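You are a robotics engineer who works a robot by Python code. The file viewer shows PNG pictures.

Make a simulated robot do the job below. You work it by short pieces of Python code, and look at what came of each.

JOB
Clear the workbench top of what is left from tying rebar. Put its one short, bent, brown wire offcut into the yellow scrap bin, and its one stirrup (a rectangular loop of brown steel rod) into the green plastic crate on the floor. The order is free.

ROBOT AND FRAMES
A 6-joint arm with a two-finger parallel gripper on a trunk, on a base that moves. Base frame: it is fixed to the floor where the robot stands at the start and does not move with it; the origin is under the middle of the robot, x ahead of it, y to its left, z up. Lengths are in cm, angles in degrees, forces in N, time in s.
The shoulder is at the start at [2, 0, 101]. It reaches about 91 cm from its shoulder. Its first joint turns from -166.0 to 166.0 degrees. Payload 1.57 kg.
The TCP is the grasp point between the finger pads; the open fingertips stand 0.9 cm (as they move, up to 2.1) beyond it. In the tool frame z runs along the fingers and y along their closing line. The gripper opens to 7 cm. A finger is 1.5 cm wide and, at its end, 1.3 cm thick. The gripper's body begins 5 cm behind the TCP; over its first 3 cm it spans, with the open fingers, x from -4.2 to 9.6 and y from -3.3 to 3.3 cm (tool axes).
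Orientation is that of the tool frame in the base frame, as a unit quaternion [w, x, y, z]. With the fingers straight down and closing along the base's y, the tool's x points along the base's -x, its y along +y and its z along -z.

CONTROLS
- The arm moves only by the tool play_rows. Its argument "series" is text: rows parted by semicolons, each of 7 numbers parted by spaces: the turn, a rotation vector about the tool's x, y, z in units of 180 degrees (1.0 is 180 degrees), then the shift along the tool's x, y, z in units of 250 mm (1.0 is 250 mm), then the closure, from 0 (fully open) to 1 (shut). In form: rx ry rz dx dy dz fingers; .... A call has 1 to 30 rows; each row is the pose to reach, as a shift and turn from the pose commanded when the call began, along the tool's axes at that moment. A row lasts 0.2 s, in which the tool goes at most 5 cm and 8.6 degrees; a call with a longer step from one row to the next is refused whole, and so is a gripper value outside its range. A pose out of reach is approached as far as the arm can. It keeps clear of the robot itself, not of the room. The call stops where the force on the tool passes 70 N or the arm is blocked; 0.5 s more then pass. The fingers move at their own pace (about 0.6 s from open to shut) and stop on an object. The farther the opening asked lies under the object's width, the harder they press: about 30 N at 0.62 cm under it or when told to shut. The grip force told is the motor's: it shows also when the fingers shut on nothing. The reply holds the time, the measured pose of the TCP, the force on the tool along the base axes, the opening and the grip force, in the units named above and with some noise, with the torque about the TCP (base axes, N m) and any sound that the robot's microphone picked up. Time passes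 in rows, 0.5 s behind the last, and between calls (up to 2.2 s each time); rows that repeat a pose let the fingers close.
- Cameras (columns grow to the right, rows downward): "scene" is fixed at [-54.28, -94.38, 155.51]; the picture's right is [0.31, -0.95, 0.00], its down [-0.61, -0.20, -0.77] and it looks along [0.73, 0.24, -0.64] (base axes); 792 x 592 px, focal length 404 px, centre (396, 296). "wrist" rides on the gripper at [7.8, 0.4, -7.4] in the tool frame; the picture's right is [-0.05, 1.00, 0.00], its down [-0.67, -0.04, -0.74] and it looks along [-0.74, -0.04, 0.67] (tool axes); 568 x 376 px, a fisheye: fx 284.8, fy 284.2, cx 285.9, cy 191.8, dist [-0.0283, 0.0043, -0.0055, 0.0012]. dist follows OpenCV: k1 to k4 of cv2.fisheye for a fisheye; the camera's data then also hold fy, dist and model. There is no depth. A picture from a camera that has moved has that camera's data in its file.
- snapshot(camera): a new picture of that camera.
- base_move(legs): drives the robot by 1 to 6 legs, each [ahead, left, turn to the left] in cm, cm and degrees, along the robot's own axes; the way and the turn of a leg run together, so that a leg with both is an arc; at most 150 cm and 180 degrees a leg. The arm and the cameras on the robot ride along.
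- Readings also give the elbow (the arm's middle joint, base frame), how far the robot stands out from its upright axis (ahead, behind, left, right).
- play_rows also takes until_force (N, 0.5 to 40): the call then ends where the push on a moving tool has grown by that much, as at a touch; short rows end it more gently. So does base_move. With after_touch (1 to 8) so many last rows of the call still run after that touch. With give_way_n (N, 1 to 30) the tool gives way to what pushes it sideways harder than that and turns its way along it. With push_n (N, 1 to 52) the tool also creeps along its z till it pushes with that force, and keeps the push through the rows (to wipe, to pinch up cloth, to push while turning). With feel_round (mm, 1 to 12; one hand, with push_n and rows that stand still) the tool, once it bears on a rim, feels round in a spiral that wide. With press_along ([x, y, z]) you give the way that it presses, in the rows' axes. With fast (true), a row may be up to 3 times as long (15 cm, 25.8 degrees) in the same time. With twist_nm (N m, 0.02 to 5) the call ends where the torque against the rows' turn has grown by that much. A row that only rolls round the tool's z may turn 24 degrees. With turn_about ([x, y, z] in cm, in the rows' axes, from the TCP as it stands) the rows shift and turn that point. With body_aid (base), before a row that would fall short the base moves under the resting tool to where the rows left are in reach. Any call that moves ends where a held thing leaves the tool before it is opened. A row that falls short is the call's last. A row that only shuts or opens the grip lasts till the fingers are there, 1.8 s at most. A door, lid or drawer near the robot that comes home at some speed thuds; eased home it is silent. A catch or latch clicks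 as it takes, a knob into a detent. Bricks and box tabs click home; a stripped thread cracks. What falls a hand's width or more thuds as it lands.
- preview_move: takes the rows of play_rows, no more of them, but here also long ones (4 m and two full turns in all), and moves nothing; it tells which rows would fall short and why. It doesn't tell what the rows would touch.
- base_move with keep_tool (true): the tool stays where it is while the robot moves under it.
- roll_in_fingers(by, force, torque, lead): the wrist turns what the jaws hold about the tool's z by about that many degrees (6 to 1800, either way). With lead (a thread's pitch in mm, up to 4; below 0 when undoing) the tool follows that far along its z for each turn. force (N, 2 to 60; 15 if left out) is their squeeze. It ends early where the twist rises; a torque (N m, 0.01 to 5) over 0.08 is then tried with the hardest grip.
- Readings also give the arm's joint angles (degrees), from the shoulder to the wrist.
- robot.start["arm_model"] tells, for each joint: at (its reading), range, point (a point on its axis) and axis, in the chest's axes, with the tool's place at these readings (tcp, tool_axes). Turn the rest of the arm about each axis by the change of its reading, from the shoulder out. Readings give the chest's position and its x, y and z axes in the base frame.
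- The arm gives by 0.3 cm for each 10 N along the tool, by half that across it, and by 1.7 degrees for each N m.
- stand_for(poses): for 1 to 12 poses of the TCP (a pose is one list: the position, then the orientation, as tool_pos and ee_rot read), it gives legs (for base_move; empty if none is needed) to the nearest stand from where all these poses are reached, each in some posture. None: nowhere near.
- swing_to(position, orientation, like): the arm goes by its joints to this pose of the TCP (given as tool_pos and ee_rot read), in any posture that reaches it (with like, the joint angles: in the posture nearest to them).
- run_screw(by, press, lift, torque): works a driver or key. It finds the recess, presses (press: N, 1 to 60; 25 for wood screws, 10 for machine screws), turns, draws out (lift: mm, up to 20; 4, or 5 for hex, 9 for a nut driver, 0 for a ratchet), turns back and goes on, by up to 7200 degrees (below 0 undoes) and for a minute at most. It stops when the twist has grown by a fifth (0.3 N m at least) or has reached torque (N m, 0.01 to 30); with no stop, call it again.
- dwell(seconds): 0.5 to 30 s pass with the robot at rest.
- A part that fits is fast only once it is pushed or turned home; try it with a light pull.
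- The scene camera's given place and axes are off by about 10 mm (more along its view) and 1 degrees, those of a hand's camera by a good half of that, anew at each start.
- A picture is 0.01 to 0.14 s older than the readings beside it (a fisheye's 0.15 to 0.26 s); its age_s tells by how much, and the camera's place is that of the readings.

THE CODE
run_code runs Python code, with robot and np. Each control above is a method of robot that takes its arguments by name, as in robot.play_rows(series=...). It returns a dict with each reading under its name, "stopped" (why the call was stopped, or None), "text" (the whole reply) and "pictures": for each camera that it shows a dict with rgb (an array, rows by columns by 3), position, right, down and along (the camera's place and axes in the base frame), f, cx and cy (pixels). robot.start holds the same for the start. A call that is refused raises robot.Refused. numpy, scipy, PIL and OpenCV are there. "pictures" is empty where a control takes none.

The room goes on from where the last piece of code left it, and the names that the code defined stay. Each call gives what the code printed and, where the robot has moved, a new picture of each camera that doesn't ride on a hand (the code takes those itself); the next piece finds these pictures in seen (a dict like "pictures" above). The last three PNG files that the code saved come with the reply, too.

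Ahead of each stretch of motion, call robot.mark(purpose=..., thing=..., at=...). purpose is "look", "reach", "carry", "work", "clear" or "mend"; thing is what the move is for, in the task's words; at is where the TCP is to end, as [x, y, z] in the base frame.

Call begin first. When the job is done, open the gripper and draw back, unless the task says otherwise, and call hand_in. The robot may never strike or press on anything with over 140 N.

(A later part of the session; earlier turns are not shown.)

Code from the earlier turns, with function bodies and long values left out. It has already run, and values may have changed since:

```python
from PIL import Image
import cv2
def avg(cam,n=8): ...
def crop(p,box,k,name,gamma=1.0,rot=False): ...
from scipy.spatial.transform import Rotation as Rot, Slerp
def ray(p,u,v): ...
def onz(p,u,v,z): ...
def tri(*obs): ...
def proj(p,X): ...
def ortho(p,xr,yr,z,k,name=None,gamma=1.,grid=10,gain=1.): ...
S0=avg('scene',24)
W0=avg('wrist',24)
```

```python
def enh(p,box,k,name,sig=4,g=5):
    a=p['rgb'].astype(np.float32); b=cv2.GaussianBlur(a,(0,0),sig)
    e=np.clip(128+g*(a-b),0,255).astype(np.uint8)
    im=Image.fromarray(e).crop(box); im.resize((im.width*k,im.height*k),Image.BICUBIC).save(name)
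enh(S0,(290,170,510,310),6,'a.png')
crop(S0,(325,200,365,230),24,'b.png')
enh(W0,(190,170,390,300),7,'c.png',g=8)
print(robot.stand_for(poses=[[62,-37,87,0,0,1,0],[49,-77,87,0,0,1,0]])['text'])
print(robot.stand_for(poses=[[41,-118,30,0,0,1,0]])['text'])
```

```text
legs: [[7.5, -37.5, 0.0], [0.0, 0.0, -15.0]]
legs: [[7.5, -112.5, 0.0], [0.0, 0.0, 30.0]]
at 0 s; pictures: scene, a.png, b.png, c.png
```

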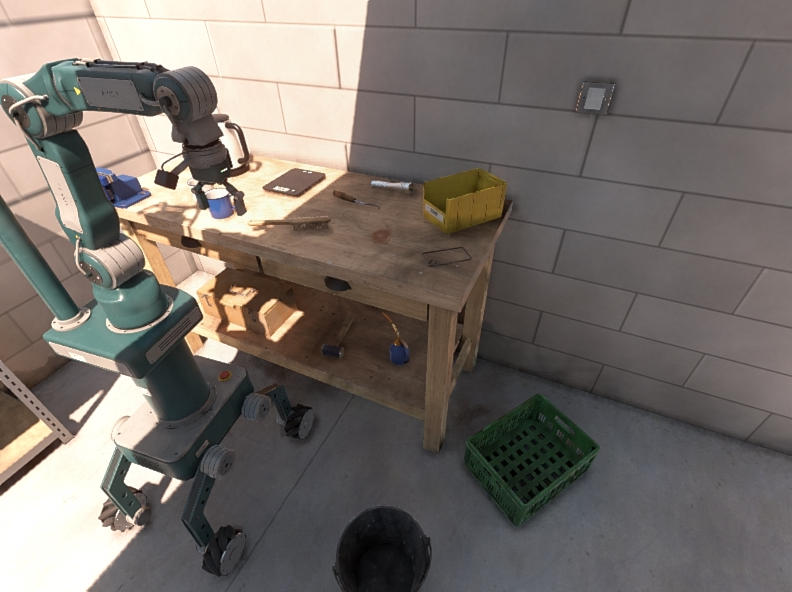

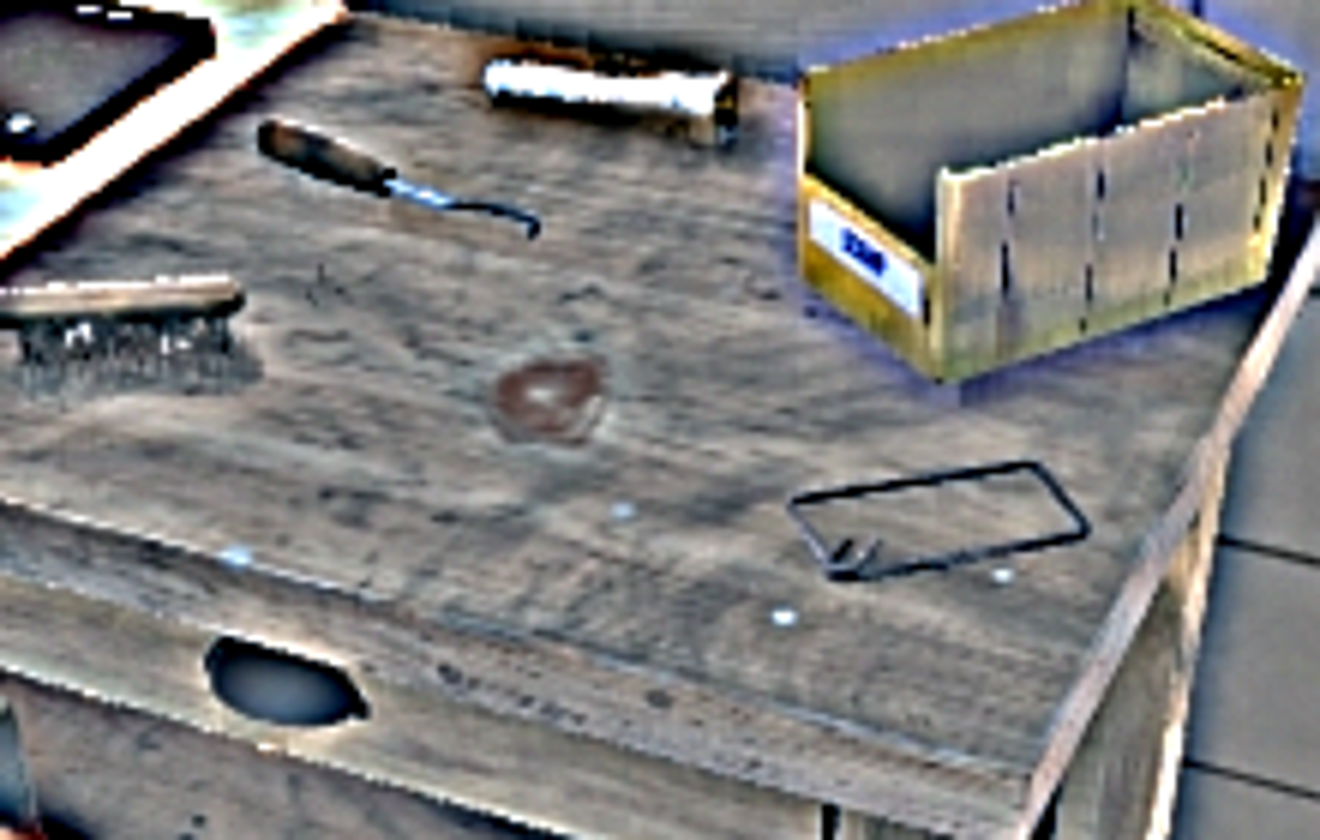

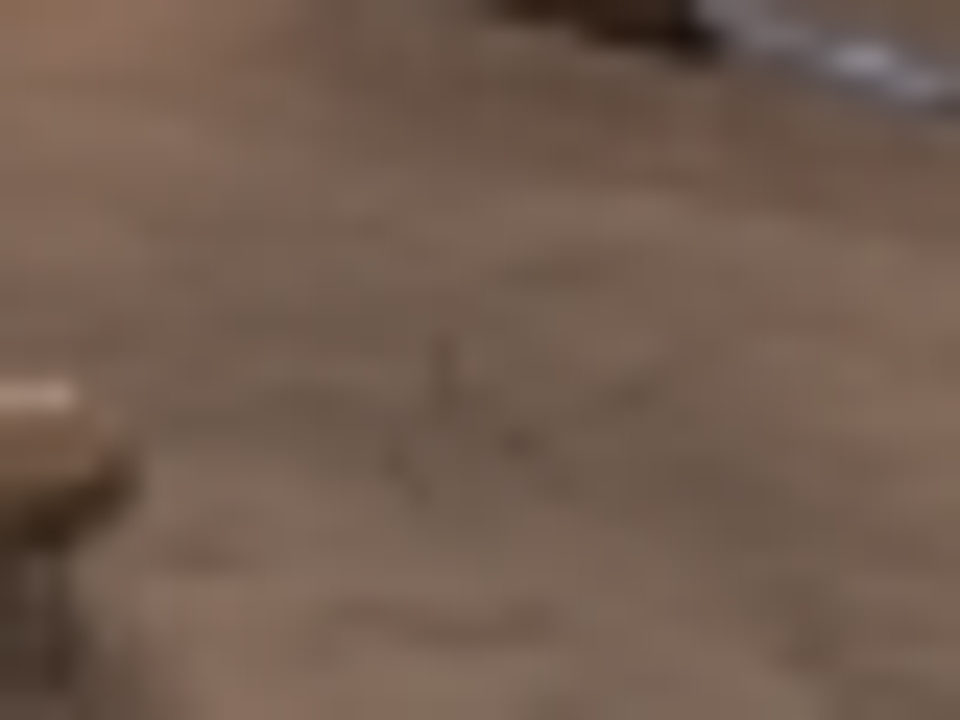

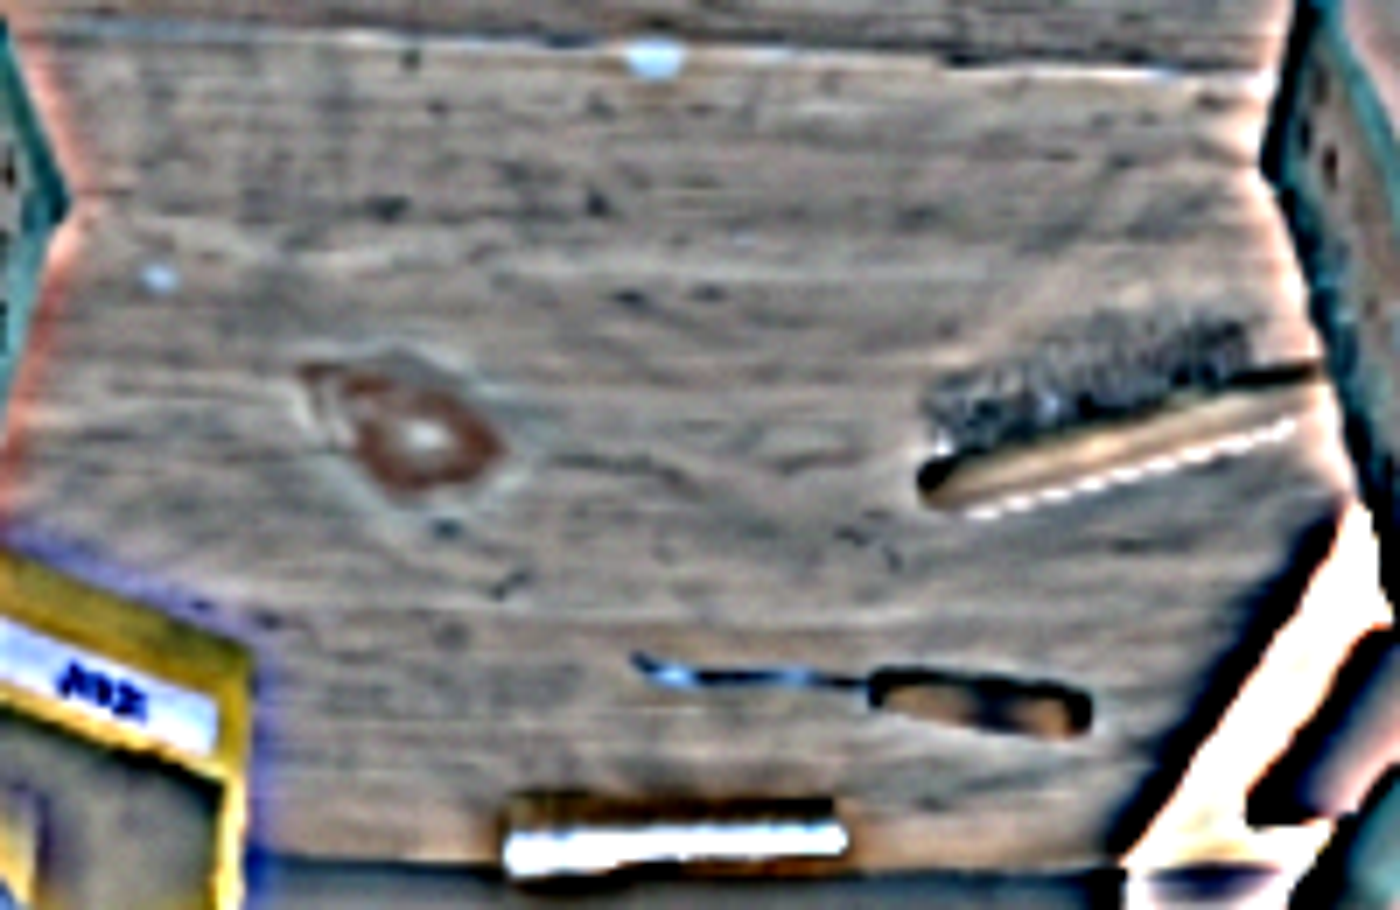

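```python
from scipy.interpolate import CubicSpline, PchipInterpolator
last=robot.start; grip=0.0
def q2R(q): return Rot.from_quat([q[1],q[2],q[3],q[0]])
def R2q(R): q=R.as_quat(); return [q[3],q[0],q[1],q[2]]
DOWN=q2R([0,0,1,0])
def ori(yaw,tilt=0):
    # fingers down, turned by yaw about z; tilt leans the fingers outward (away from the camera side)
    return Rot.from_euler('z',yaw,degrees=True)*Rot.from_euler('y',-tilt,degrees=True)*DOWN
def pose(): return np.array(last['tool_pos'],float), q2R(last['ee_rot'])
def plan(wps,v=4.4,w=7.5,nmin=2,start=None):
    p0,R0=start or pose()
    P=[p0]+[np.array(x[0],float) for x in wps]; Rs=[R0]+[x[1] for x in wps]; G=[grip]+[x[2] for x in wps]
    t=[0]
    for i in range(1,len(P)):
        t.append(t[-1]+max(np.linalg.norm(P[i]-P[i-1])/v,np.degrees((Rs[i-1].inv()*Rs[i]).magnitude())/w,1e-3))
    f=PchipInterpolator(t,np.array(P)); sl=Slerp(t,Rot.concatenate(Rs))
    n=max(nmin,int(np.ceil(t[-1])))
    while True:
        sp=np.minimum(1,np.minimum(np.arange(1,n+1),np.arange(n,0,-1))/2.5)
        ts=np.clip(np.cumsum(sp)/sp.sum()*t[-1],0,t[-1])
        ps=f(ts); rs=sl(ts)
        dp=np.linalg.norm(np.diff(np.vstack([p0,ps]),axis=0),axis=1).max()
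        ra=Rot.concatenate([R0,rs]); dr=np.degrees((ra[:-1].inv()*ra[1:]).magnitude()).max()
        if dp<=v*1.08 and dr<=w*1.08: break
        n+=1
    return [(ps[i],rs[i],float(np.interp(ts[i],t,G))) for i in range(n)]
def series(rows,start=None):
    p0,R0=start or pose(); out=[]
    for p,R,g in rows:
        rv=(R0.inv()*R).as_rotvec()/np.pi; d=R0.inv().apply(np.array(p)-p0)/25
        out.append(' '.join('%.5f'%x for x in [*rv,*d,g]))
    return '; '.join(out)
def play(rows,show=True,**kw):
    global last,grip
    r=robot.play_rows(series=series(rows),**kw); last=r; grip=rows[-1][2]
    if show: print(r['text'])
    return r
def prev(rows): print(len(rows),robot.preview_move(series=series(rows))['text'])
def wshow(p,name='w.png',k=2.5,gamma=0.8): crop(p,(0,0,568,376),k,name,gamma)
rows=plan([([32,-32,116],ori(0),0.15),([48,-8,108],ori(0),0.3)])
prev(rows)
robot.mark(purpose='reach',thing='wire offcut',at=[48,-8,108])
r=play(rows)
W1=avg('wrist'); wshow(W1); S1=avg('scene')
crop(S1,(90,120,350,300),5,'b.png',1.3)
```

```text
17 every row is in reach
clock: 4.7
tool_pos: [47.97, -7.91, 108.1]
ee_rot: [0.0, 0.0, 1.0, 0.0]
wrist_force: [-0.5, -0.5, 0.8]
moment: [0.0, -0.03, -0.02]
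gripper_width: 5.07
gripper_force: 0.1
joint angles: [9.9, 12.5, 0.0, 96.7, 0.0, 70.8, -9.8]
elbow: [13.26, -1.94, 135.63]
joints allow a turn about the tool's z of: [180.0, -160.0]
robot x, y, heading: [-0.05, 0.18, 0.2]
stands out: [52.5, 32.5, 28.9, 28.5]
chest position: [0.11, 0.0, 100.83]
chest axes: [[1.0, 0.0, -0.0011], [0.0, 1.0, -0.0004], [0.0011, 0.0004, 1.0]]
at 5 s; pictures: scene, w.png, b.png
```

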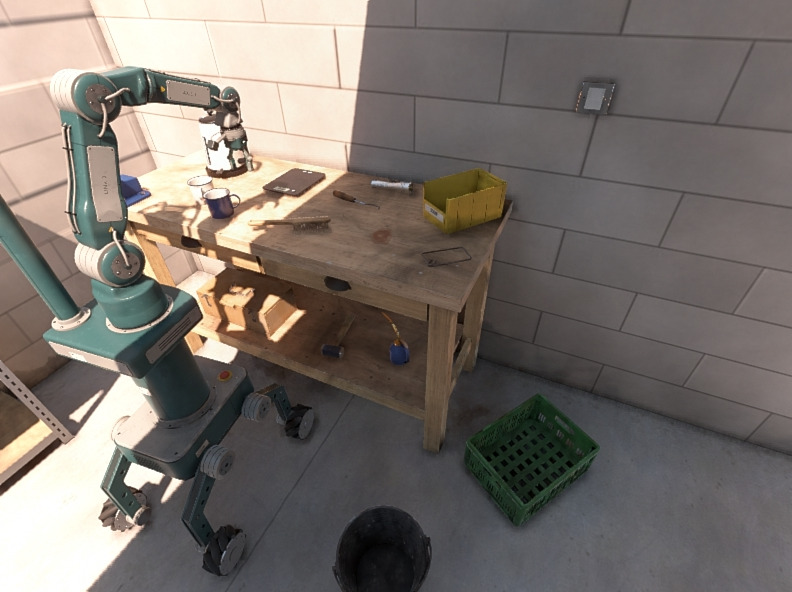

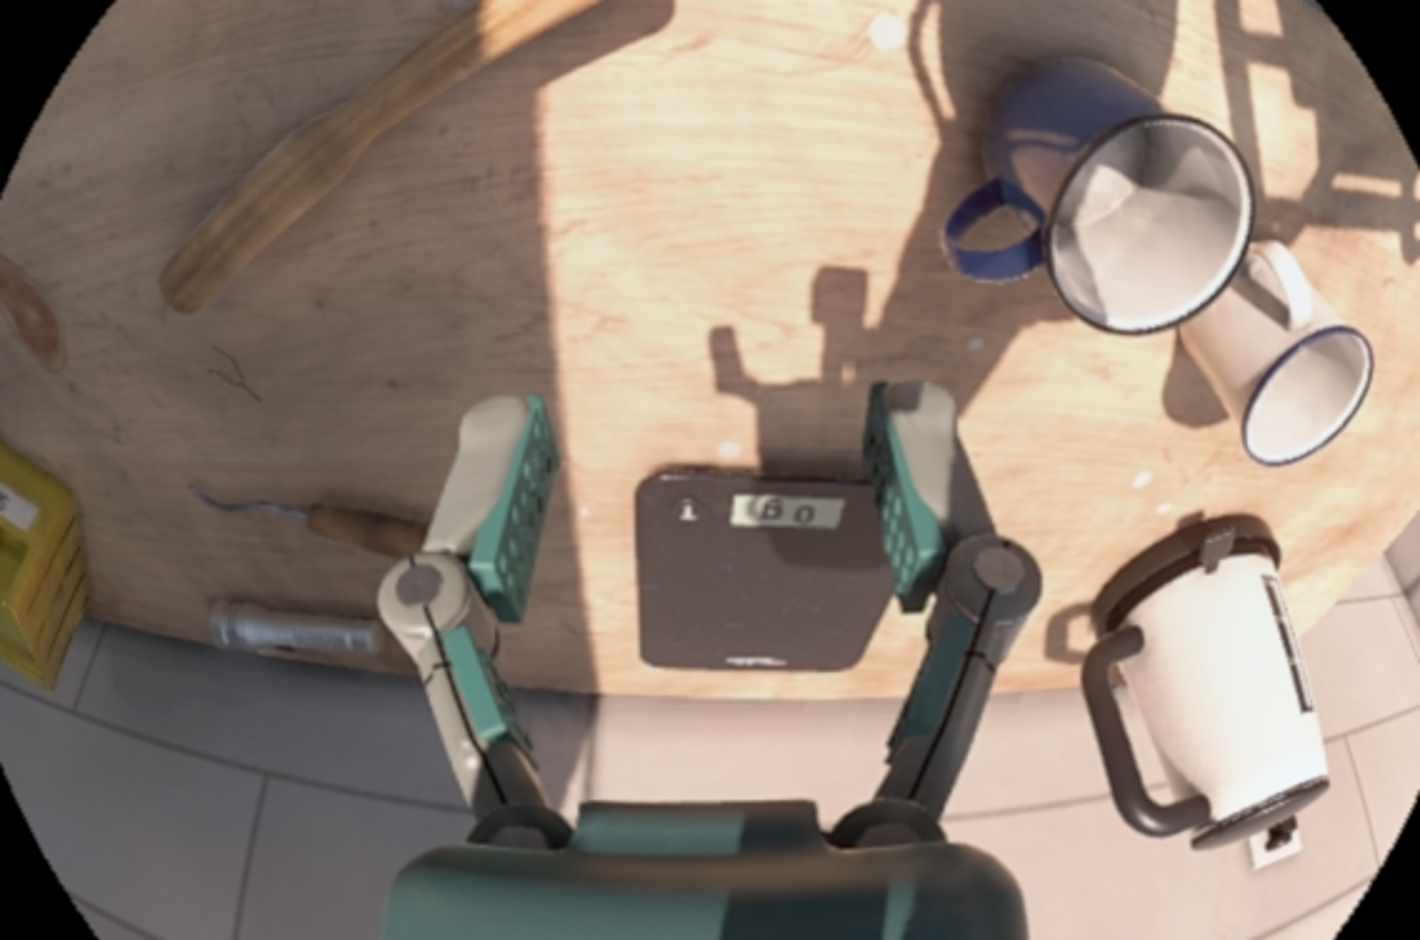

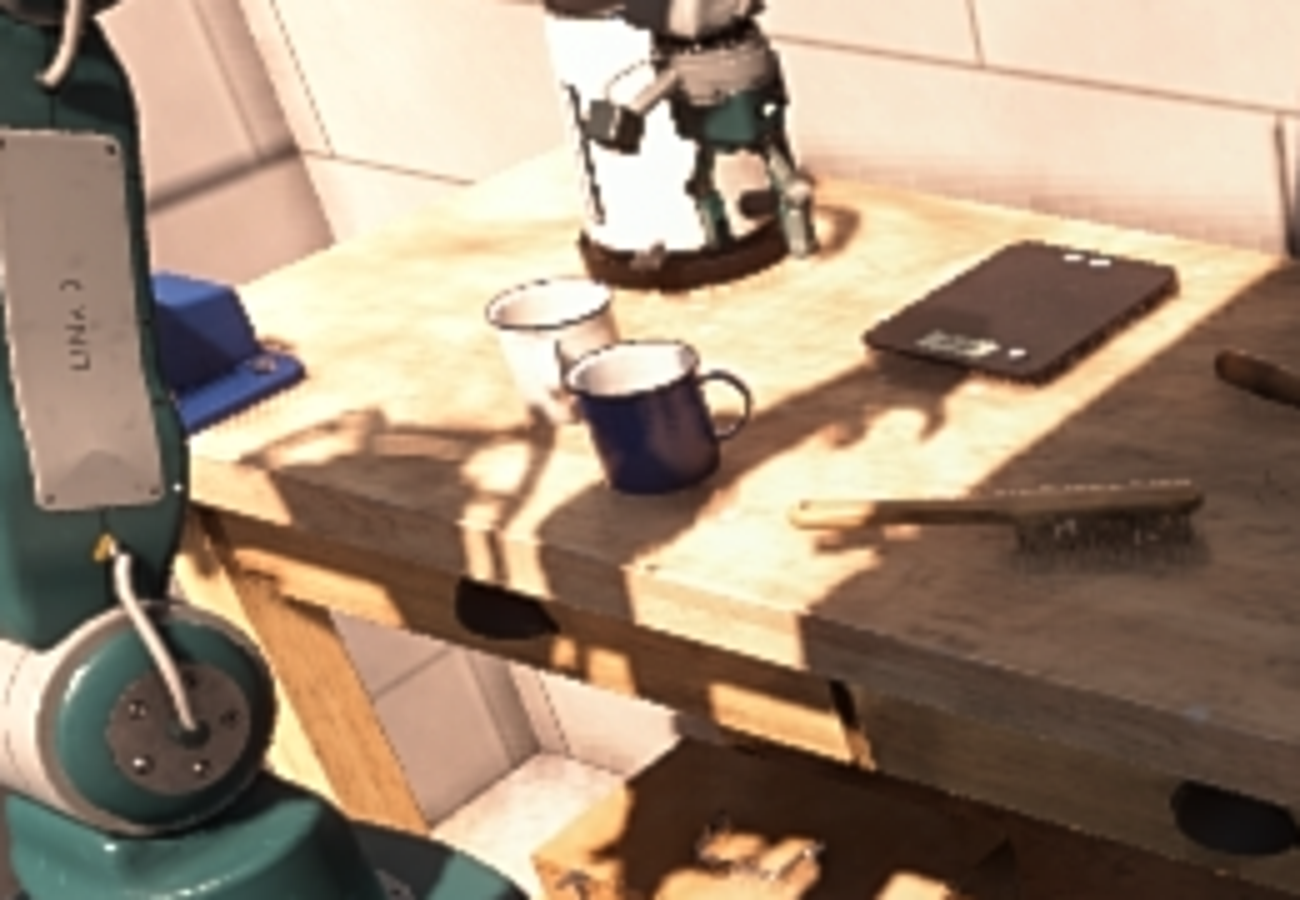

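```python
robot.mark(purpose='reach',thing='wire offcut',at=[51,-38,108])
r=robot.base_move(legs=[[3,-30,0]]); last=r; print(r['text'])
W2=avg('wrist'); wshow(W2); S2=avg('scene')
a=ortho(W1,(52,74),(-48,-26),85.5,30,gain=1.5,grid=2); b=ortho(W2,(52,74),(-48,-26),85.5,30,gain=1.5,grid=2)
Image.fromarray(np.hstack([a,b])).save('b.png')
```

```text
clock: 7.3
tool_pos: [51.12, -38.01, 108.14]
ee_rot: [0.0, -0.001, 1.0, 0.0]
wrist_force: [-0.2, -1.1, -0.4]
moment: [-0.01, -0.01, 0.04]
gripper_width: 5.07
gripper_force: 0.1
joint angles: [9.9, 12.5, 0.0, 96.7, 0.0, 70.8, -9.8]
elbow: [16.51, -31.98, 135.48]
robot x, y, heading: [3.15, -30.17, 0.0]
stands out: [52.5, 34.4, 31.4, 31.4]
chest position: [3.11, -30.14, 100.93]
chest axes: [[1.0, 0.0015, -0.0011], [-0.0015, 1.0, -0.0003], [0.0011, 0.0003, 1.0]]
at 7 s; pictures: scene, w.png, b.png
```

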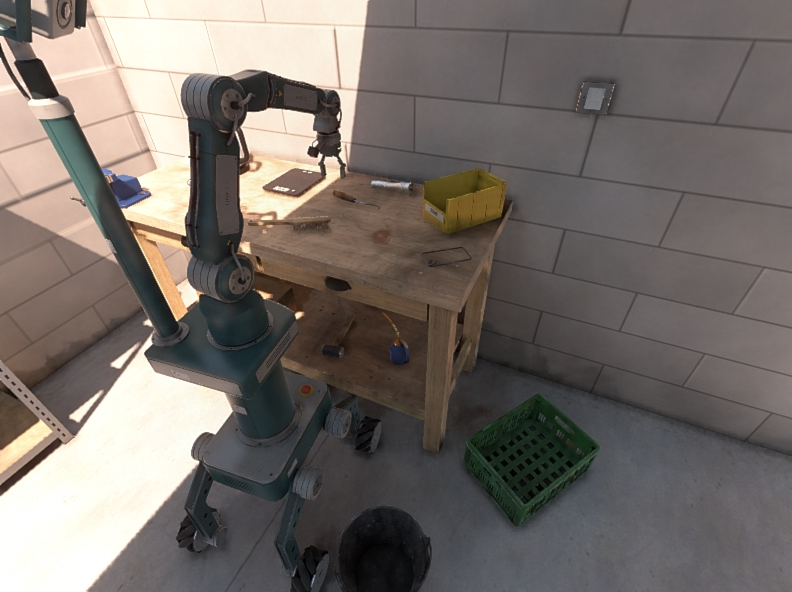

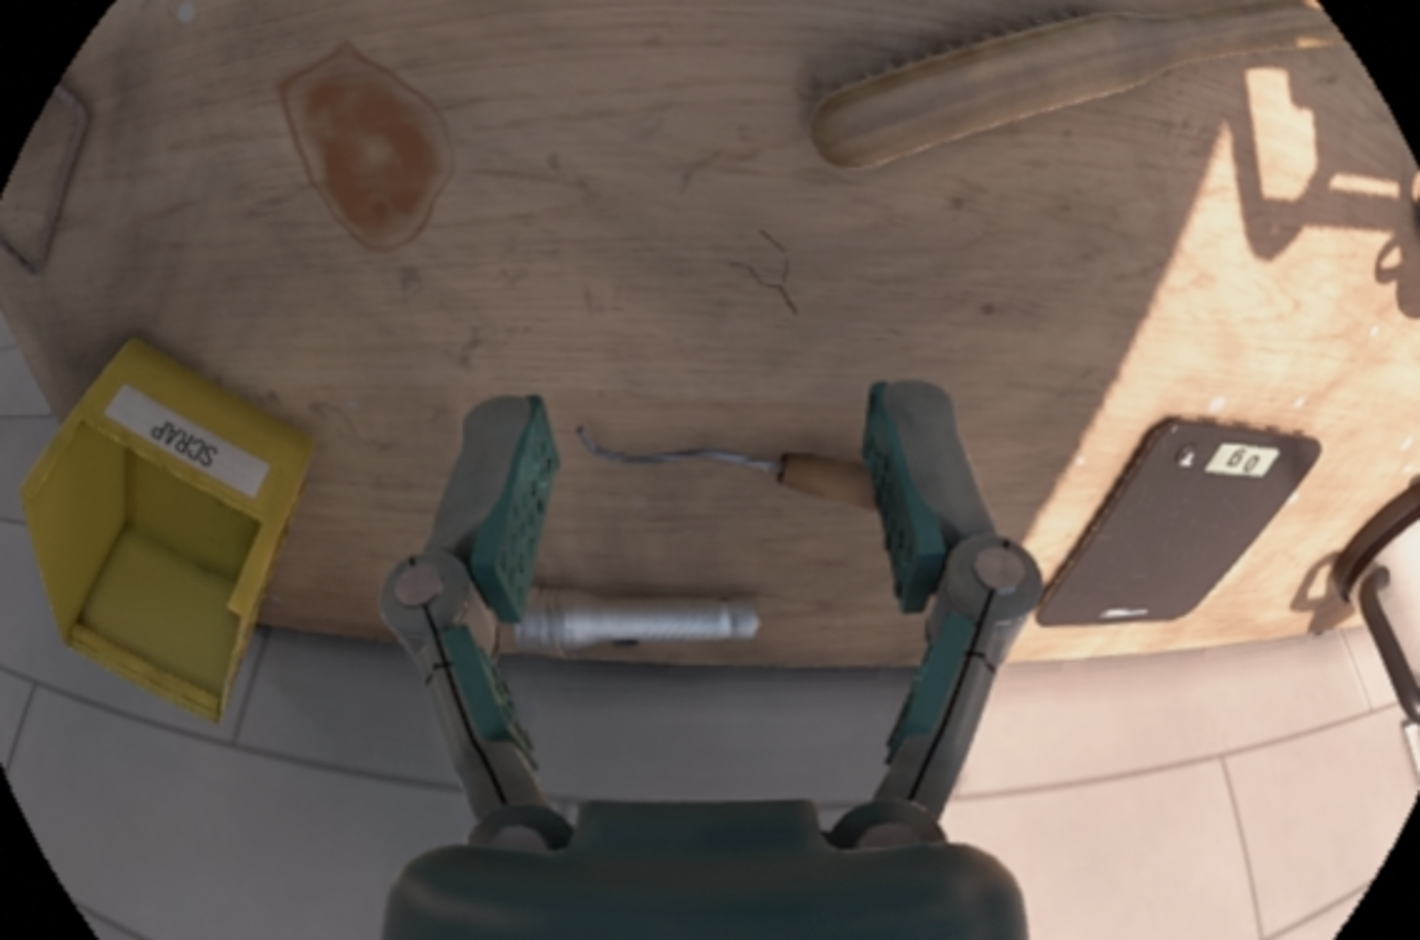

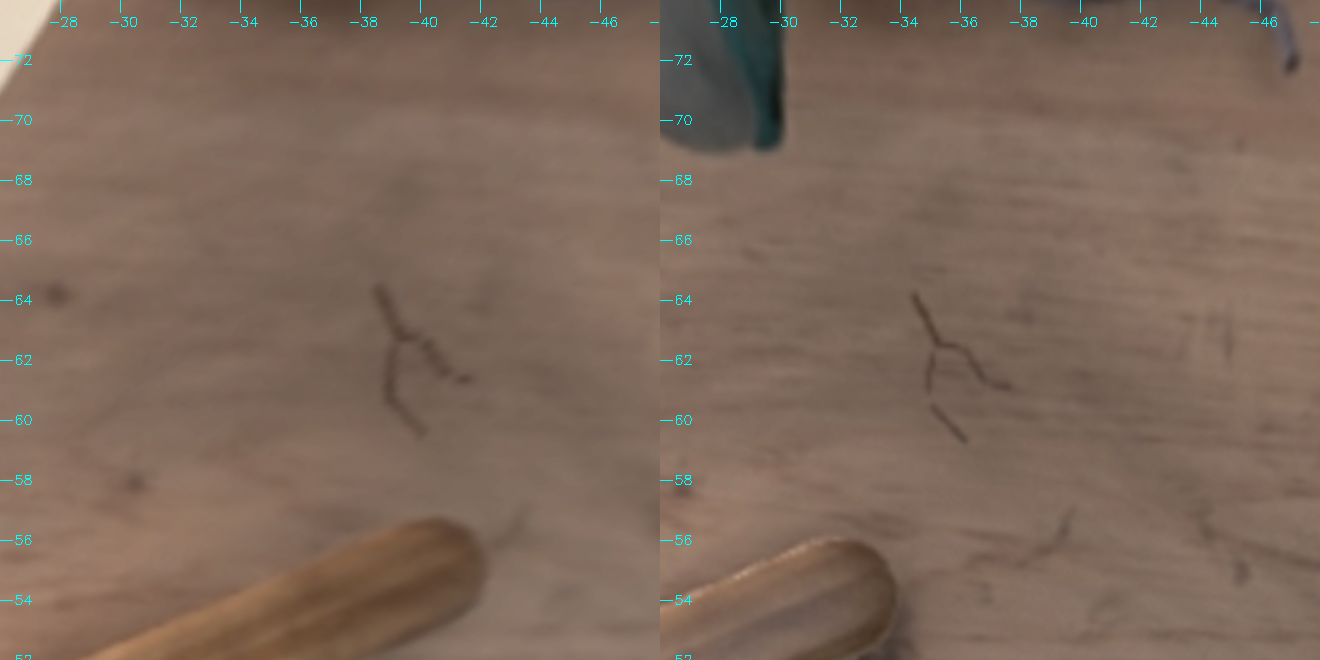

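```python
from scipy.optimize import least_squares
def hp(a):
    g=np.log(cv2.cvtColor(a,cv2.COLOR_RGB2GRAY).astype(np.float32)+5); return cv2.GaussianBlur(g,(0,0),1.2)-cv2.GaussianBlur(g,(0,0),10)
def match(pa,pb,xr,yr,z,k=10,h=25,sr=25,step=25,th=0.7):
    A=hp(ortho(pa,xr,yr,z,k,grid=0));B=hp(ortho(pb,xr,yr,z,k,grid=0));out=[]
    for i in range(h+sr,A.shape[0]-h-sr,step):
        for j in range(h+sr,A.shape[1]-h-sr,step):
            T=A[i-h:i+h+1,j-h:j+h+1]
            if T.std()>0.05 or T.std()<0.004: continue
            m=cv2.matchTemplate(B[i-h-sr:i+h+sr+1,j-h-sr:j+h+sr+1],T,cv2.TM_CCOEFF_NORMED)
            _,mx,_,(c,r_)=cv2.minMaxLoc(m)
            if mx<th or not(0<c<2*sr and 0<r_<2*sr): continue
            dc=.5*(m[r_,c-1]-m[r_,c+1])/(m[r_,c-1]-2*mx+m[r_,c+1]); dr=.5*(m[r_-1,c]-m[r_+1,c])/(m[r_-1,c]-2*mx+m[r_+1,c])
            Xa=[xr[1]-i/k,yr[1]-j/k,z];Xb=[xr[1]-(i+r_+dr-sr)/k,yr[1]-(j+c+dc-sr)/k,z]
            out.append((proj(pa,Xa),proj(pb,Xb),mx,Xa,Xb))
    return out
m12=match(W1,W2,(42,95),(-62,-12),89)
print(len(m12))
for a,b,mx,Xa,Xb in m12[::3]:
    x,e=tri((W1,*a),(W2,*b)); print(x,round(e[0],2),round(mx,2))
a=ortho(S0,(25,100),(-95,-15),89,8,gain=1.5);b=ortho(W2,(25,100),(-95,-15),89,8,gain=1.5);c=ortho(W0,(25,100),(-95,-15),89,8,gain=1.5);d=ortho(W1,(25,100),(-95,-15),89,8,gain=1.5)
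Image.fromarray(np.vstack([np.hstack([a,b]),np.hstack([c,d])])).save('a.png')
```

```text
72
[ 79.62 -41.62  89.35] 0.09 0.77
[ 77.2  -39.23  89.23] 0.02 0.75
[ 77.12 -46.58  89.29] 0.02 0.79
[ 74.77 -44.23  89.21] 0.03 0.92
[ 67.5  -39.47  89.03] 0.03 0.82
[ 65.15 -34.63  88.89] 0.03 0.83
[ 64.98 -41.92  89.08] 0.04 0.93
[ 62.61 -27.06  88.94] 0.05 0.92
[ 62.48 -34.43  89.09] 0.05 0.94
[ 62.53 -41.98  89.03] 0.05 0.95
[ 62.46 -51.86  89.1 ] 0.04 0.92
[ 60.14 -24.58  88.9 ] 0.06 0.96
[ 60.08 -32.04  88.98] 0.06 0.93
[ 60.07 -39.53  89.  ] 0.05 0.94
[ 60.03 -46.98  89.04] 0.05 0.93
[ 59.98 -54.37  89.09] 0.04 0.95
[ 57.69 -24.62  88.84] 0.07 0.96
[ 57.62 -32.09  88.93] 0.06 0.93
[ 57.58 -39.57  88.96] 0.05 0.9
[ 57.54 -46.98  89.04] 0.05 0.96
[ 57.5  -54.37  89.09] 0.05 0.95
[ 55.18 -24.61  88.85] 0.09 0.89
[ 55.07 -47.03  89.  ] 0.06 0.97
[ 52.61 -42.14  88.91] 0.07 0.95
at 7 s; pictures: a.png
```

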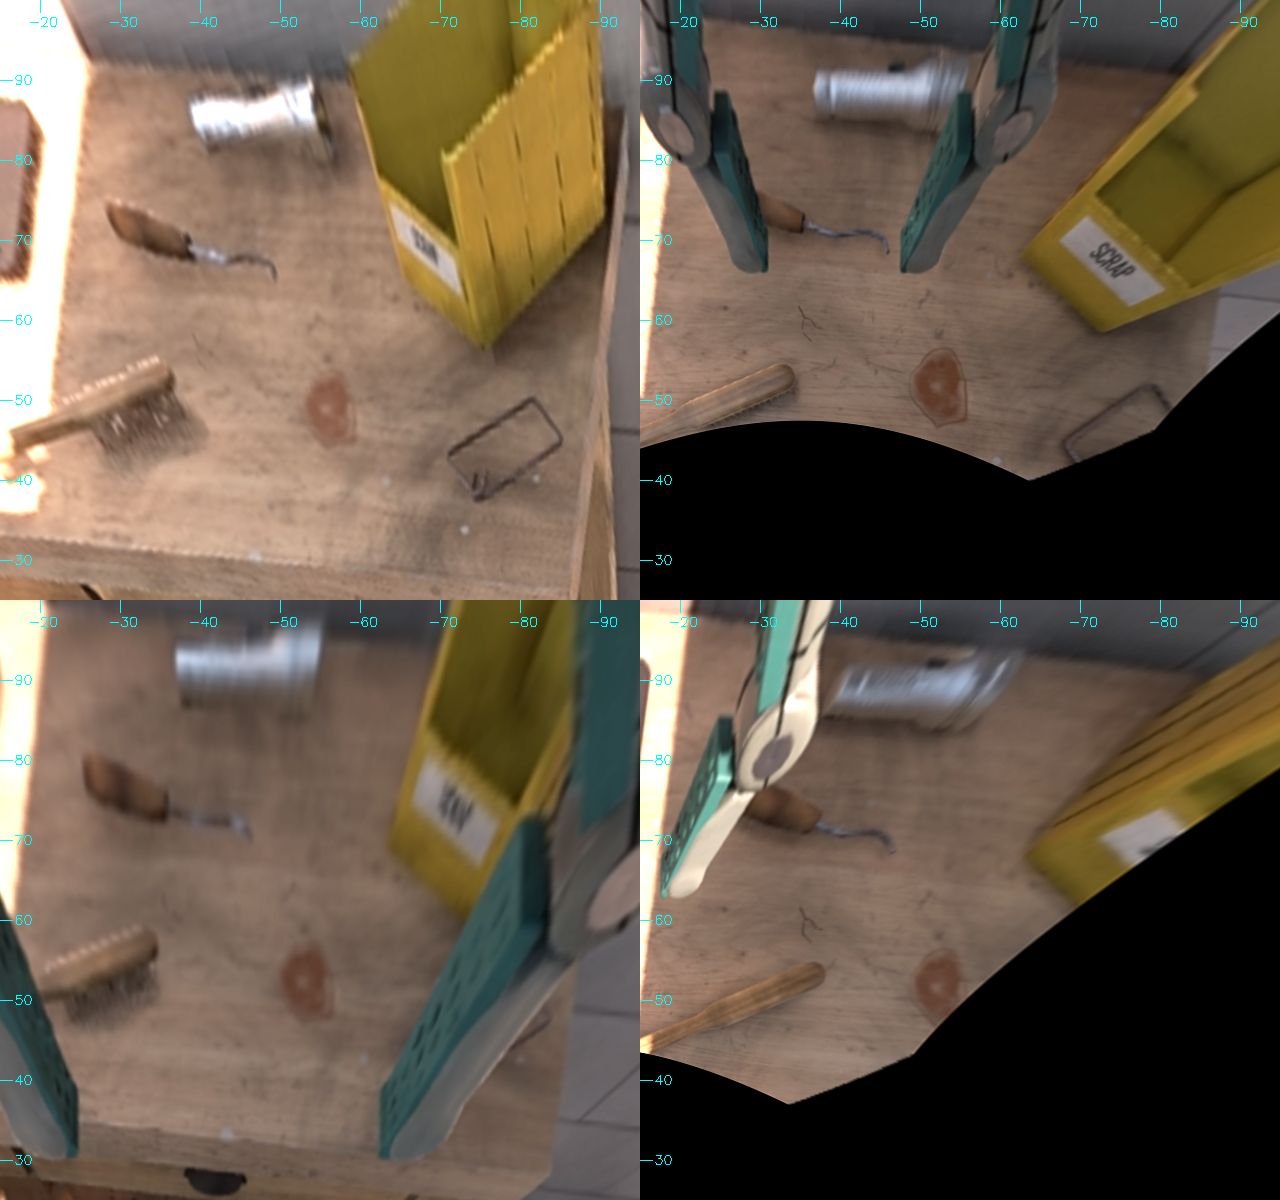

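```python
T={'W0':(np.array(robot.start['tool_pos']),q2R(robot.start['ee_rot'])),'W2':pose()}
rows=plan([([60.4,-35.1,95.5],ori(24),0.68)],v=3.5)
prev(rows)
robot.mark(purpose='reach',thing='wire offcut',at=[60.4,-35.1,95.5])
r=play(rows)
W3=avg('wrist',12); wshow(W3); T['W3']=pose()
a=ortho(W2,(54,66),(-42,-30),89,55,gain=1.5,grid=1); b=ortho(W3,(54,66),(-42,-30),89,55,gain=1.5,grid=1)
Image.fromarray(np.hstack([a,b])).save('b.png')
print({k:v for k,v in W3.items() if k!='rgb'})
```

```text
6 every row is in reach
clock: 8.9
tool_pos: [60.46, -35.1, 95.48]
ee_rot: [0.001, -0.209, 0.978, 0.0]
wrist_force: [-0.4, -0.6, 0.4]
moment: [-0.02, 0.0, 0.0]
gripper_width: 2.21
gripper_force: 0.0
joint angles: [5.3, 32.5, 0.0, 87.9, 0.2, 59.6, -29.3]
elbow: [27.69, -32.06, 129.31]
joints allow a turn about the tool's z of: [200.0, -140.0]
robot x, y, heading: [3.15, -30.12, 0.0]
stands out: [62.1, 34.3, 31.5, 31.4]
chest position: [3.14, -29.93, 100.82]
chest axes: [[1.0, 0.0016, -0.0015], [-0.0016, 1.0, -0.0005], [0.0015, 0.0005, 1.0]]
{'position': array([ 53.09, -37.81, 102.91]), 'right': array([-0.36,  0.93,  0.  ]), 'down': array([0.62, 0.24, 0.75]), 'along': array([ 0.7 ,  0.27, -0.67]), 'f': 284.8, 'cx': 285.9, 'cy': 191.8, 'fy': 284.2, 'dist': array([-0.03,  0.  , -0.01,  0.  ]), 'model': 'fisheye', 'age_s': 0.16}
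at 9 s; pictures: scene, w.png, b.png
```

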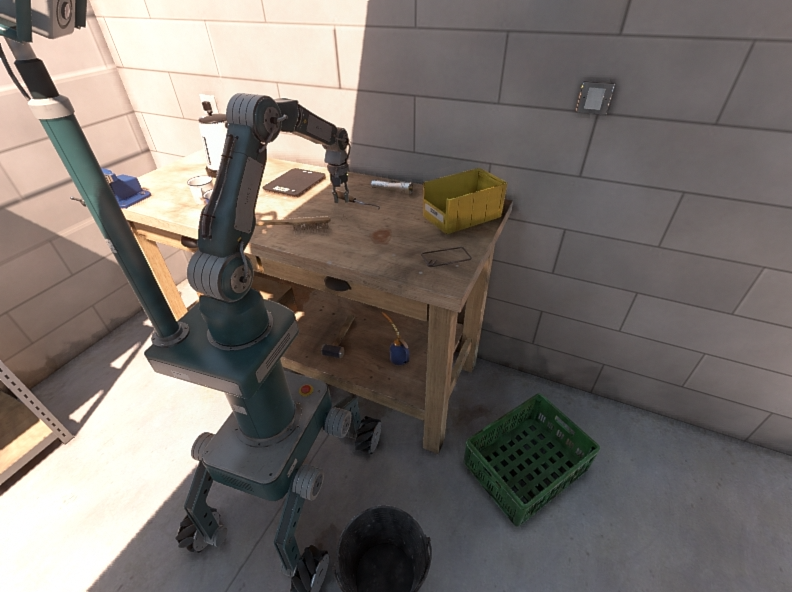

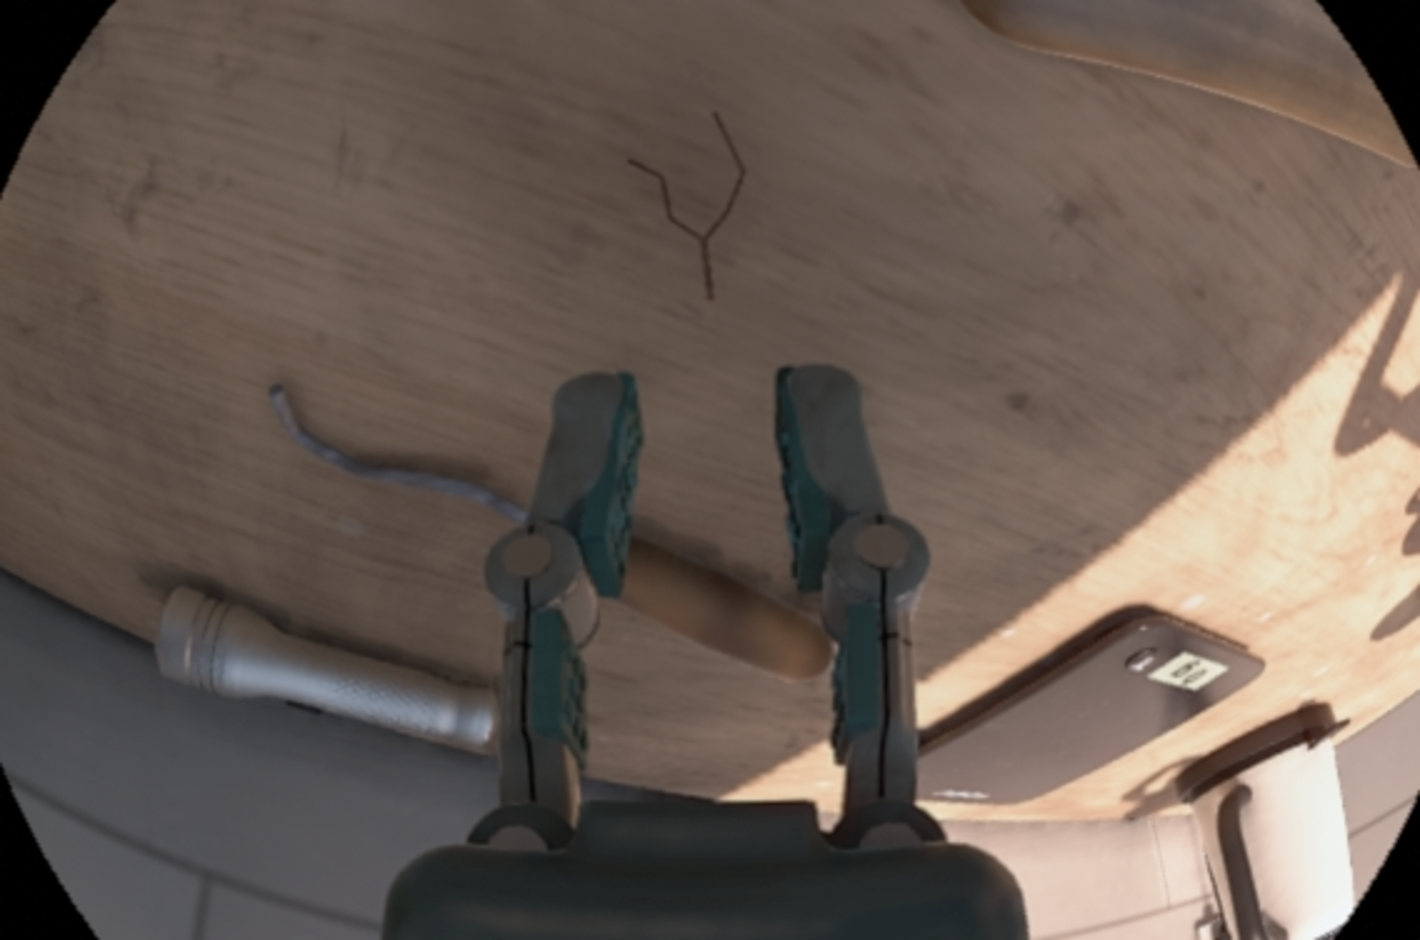

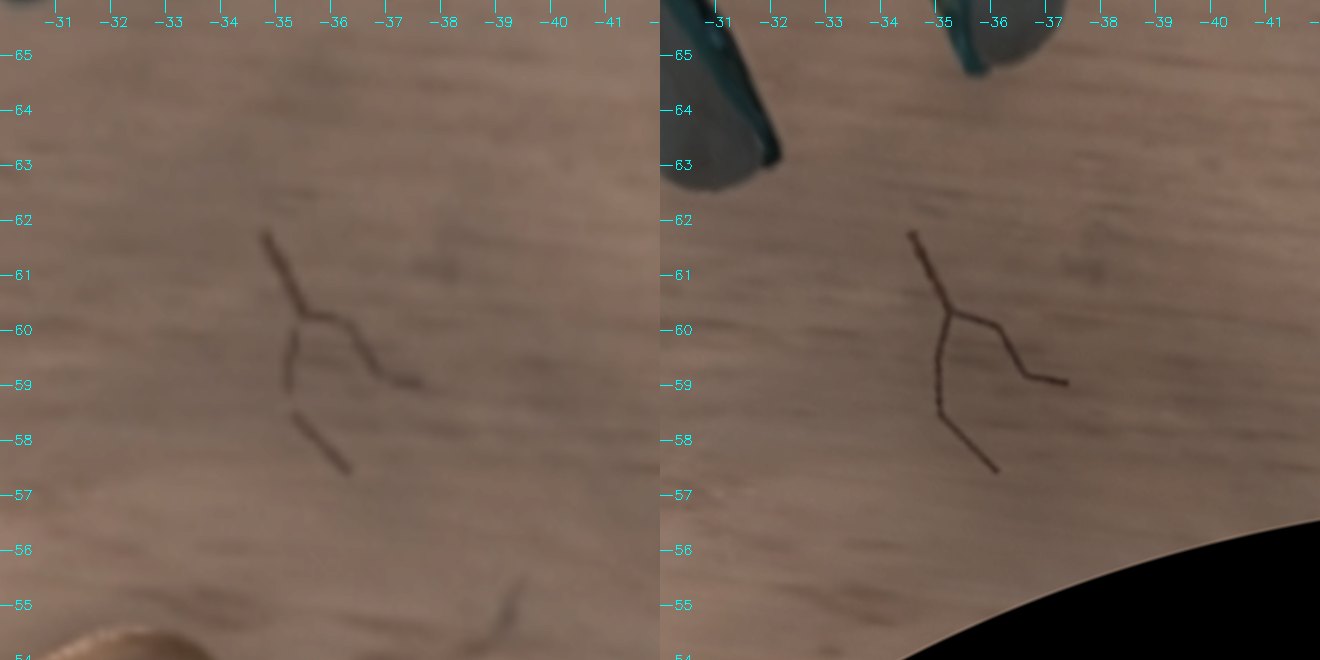

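```python
def cam_tool(p,TT):
    p0,R=TT; q=dict(p); q['position']=R.inv().apply(p['position']-p0)
    for k in('right','down','along'): q[k]=R.inv().apply(p[k])
    return q
CT=cam_tool(W0,T['W0']); print(CT['position'],cam_tool(W3,T['W3'])['position'],cam_tool(W2,T['W2'])['position'])
ims=[]
for p,w,e in((W0,6.96,.9),(W2,5.07,1.55),(W3,2.21,2.05)):
    k=5; box=(150,130,430,210)
    a=np.array(Image.fromarray((255*(p['rgb']/255.)**.6).astype(np.uint8)).crop(box).resize((280*k,80*k),Image.BICUBIC))
    for sx in(-1,1):
        for sy in(-1,1):
            u,v=proj(CT,[.75*sx,sy*w/2,e]); cv2.circle(a,(int((u-box[0])*k),int((v-box[1])*k)),3,(255,0,0),-1)
    ims.append(a)
Image.fromarray(np.vstack(ims)).save('a.png')
m23=match(W2,W3,(50,85),(-58,-15),89,sr=12,th=.8)
for a,b,mx,Xa,Xb in m23[::3]:
    x,e=tri((W2,*a),(W3,*b)); print(x,round(e[0],2),round(mx,2))
```

```text
[ 7.74  0.46 -7.29] [ 7.82  0.54 -7.45] [ 7.91  0.53 -7.43]
[ 81.1  -41.08  89.16] 0.1 0.86
[ 79.26 -46.23  88.72] 0.09 0.91
[ 65.74 -21.59  89.63] 0.01 0.84
[ 63.61 -21.37  89.28] 0.02 0.97
[ 65.15 -44.11  87.22] 0.02 0.94
[ 61.06 -26.36  89.39] 0.02 0.94
[ 62.48 -41.39  87.15] 0.09 0.95
[ 58.74 -23.77  89.17] 0.03 0.97
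[ 58.6  -31.27  89.41] 0.05 0.92
[ 56.32 -23.7   89.06] 0.05 0.98
[ 53.87 -21.14  88.98] 0.06 0.93
at 9 s; pictures: a.png
```

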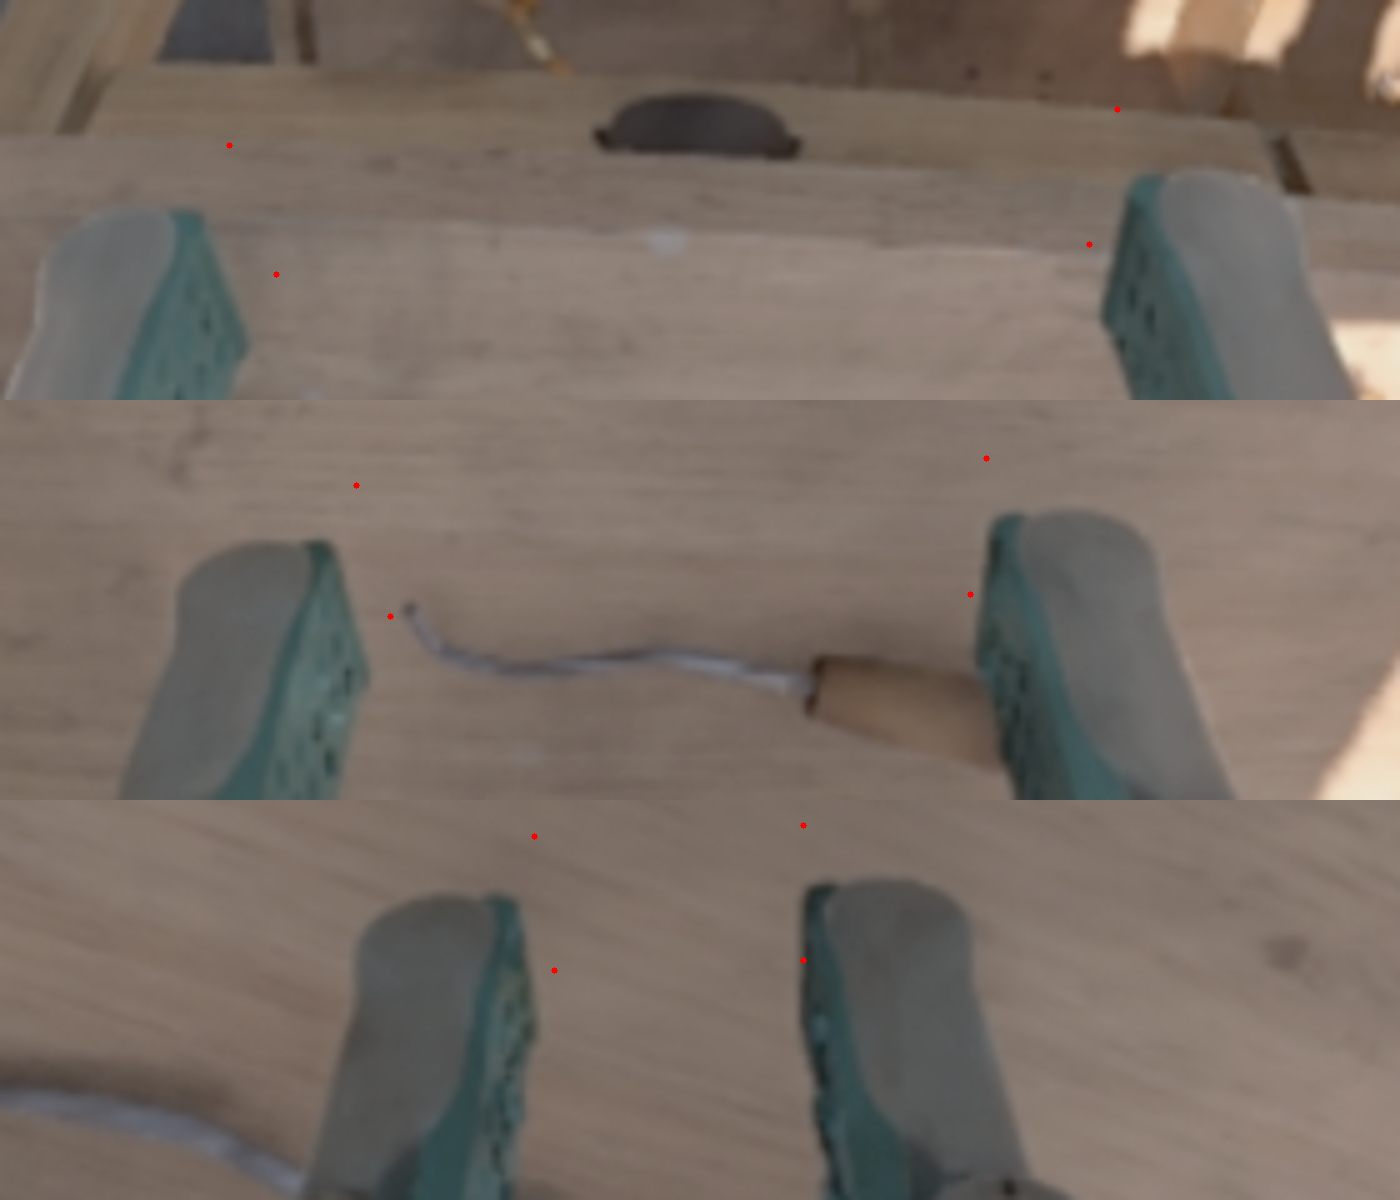

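```python
def corr(p,x):
    q=dict(p); M=np.array([p['right'],p['down'],p['along']]).T
    q['position']=p['position']+M@x[:3]; M2=M@Rot.from_rotvec(np.radians(x[3:6])).as_matrix()
    q['right'],q['down'],q['along']=M2.T; return q
def shift(p,d): q=dict(p); q['position']=p['position']+d; return q
CT['position']=np.array([7.8,.44,-7.4])
fo=[(6.96,[(248,345),(1101,317),(200,208),(1135,173)]),(5.07,[(369,280),(976,257),(331,138),(995,112)]),(2.21,[(537,225),(800,215),(515,93),(808,83)])]
m02=match(W0,W2,(42,80),(-66,-20),89,sr=25,th=.7); print(len(m02))
def res(x):
    r=[]
    C=corr(CT,x[:6]); es=[.9,x[7],x[8]]
    for (w,pts),e in zip(fo,es):
        for (sx,sy),q in zip([(-1,-1),(-1,1),(1,-1),(1,1)],pts):
            r+=list((proj(C,[.75*sx,sy*(w/2+x[9]),e])-(np.array(q)/5+[150,130]))/1.0)
    Ws=[shift(corr(p,x[:6]),x[10+3*i:13+3*i]) for i,p in enumerate((W0,W1,W2,W3))]
    for m,i,j,sg in((m12,1,2,1),(m23,2,3,1),(m02,0,2,1.5)):
        for a,b,*_ in m: r+=list((proj(Ws[i],onz(Ws[j],*b,x[6]))-a)/sg)
    r+=list(x[:3]/.6)+list(x[3:6]/.6)+[x[9]/.05]+list(x[10:]/.08)
    return np.array(r)
x0=np.r_[np.zeros(6),89,1.55,2.05,0,np.zeros(12)]
sol=least_squares(res,x0,loss='soft_l1'); print(sol.x, np.sqrt(np.mean(sol.fun**2)))
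XW=sol.x[:6]; ZT=sol.x[6]
print(corr(CT,XW)['position'])
W3c=corr(W3,XW)
for q in[(704,239),(711,298),(715,112),(630,160)]: print(onz(W3c,q[0]/2.5,q[1]/2.5,ZT+.07))
```

```text
57
[-0.01 -0.51  0.6   0.55  0.51 -0.2  87.9   1.61  2.11  0.03  0.03  0.02
  0.03 -0.03  0.03  0.03  0.04  0.    0.   -0.05 -0.07 -0.08] 0.5031222260149489
[ 7.69  0.42 -6.62]
[ 60.34 -35.15  87.97]
[ 61.78 -34.42  87.97]
[ 57.42 -36.04  87.97]
[ 59.06 -37.3   87.97]
at 9 s; pictures: none, as the robot has not moved
```

```python
G=np.array([61.05,-34.8]); Rg=ori(27)
rows=[([60.65,-35.0,95.0],ori(25),.68),([60.85,-34.9,94.5],ori(26),.68)]
rows+=[([*G,z],Rg,.68) for z in [94,93.5,93,92.5,92,91.6,91.3]+list(np.arange(91.1,89.2,-.14))]
robot.mark(purpose='reach',thing='wire offcut',at=[61.05,-34.8,90.0])
r=play(rows,until_force=3)
W4=avg('wrist'); crop(W4,(200,90,370,230),7,'w.png',.7)
```

```text
clock: 13.4
tool_pos: [61.08, -34.82, 90.04]
ee_rot: [0.0, -0.232, 0.973, 0.0]
wrist_force: [-0.8, 0.1, 1.3]
moment: [-0.06, -0.02, 0.0]
gripper_width: 2.21
gripper_force: 0.3
joint angles: [4.9, 37.3, 0.0, 89.1, 0.0, 53.7, -31.6]
elbow: [29.54, -32.45, 127.51]
joints allow a turn about the tool's z of: [200.0, -140.0]
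robot x, y, heading: [3.15, -30.13, 0.0]
stands out: [62.8, 34.3, 31.5, 31.4]
chest position: [3.12, -29.94, 100.82]
chest axes: [[1.0, 0.0016, -0.0014], [-0.0016, 1.0, -0.0005], [0.0014, 0.0005, 1.0]]
stopped in row 20: the force on the tool changed by as much as was asked; the commanded pose now lies on the row's line, as far along as the tool got
at 13 s; pictures: scene, w.png
```

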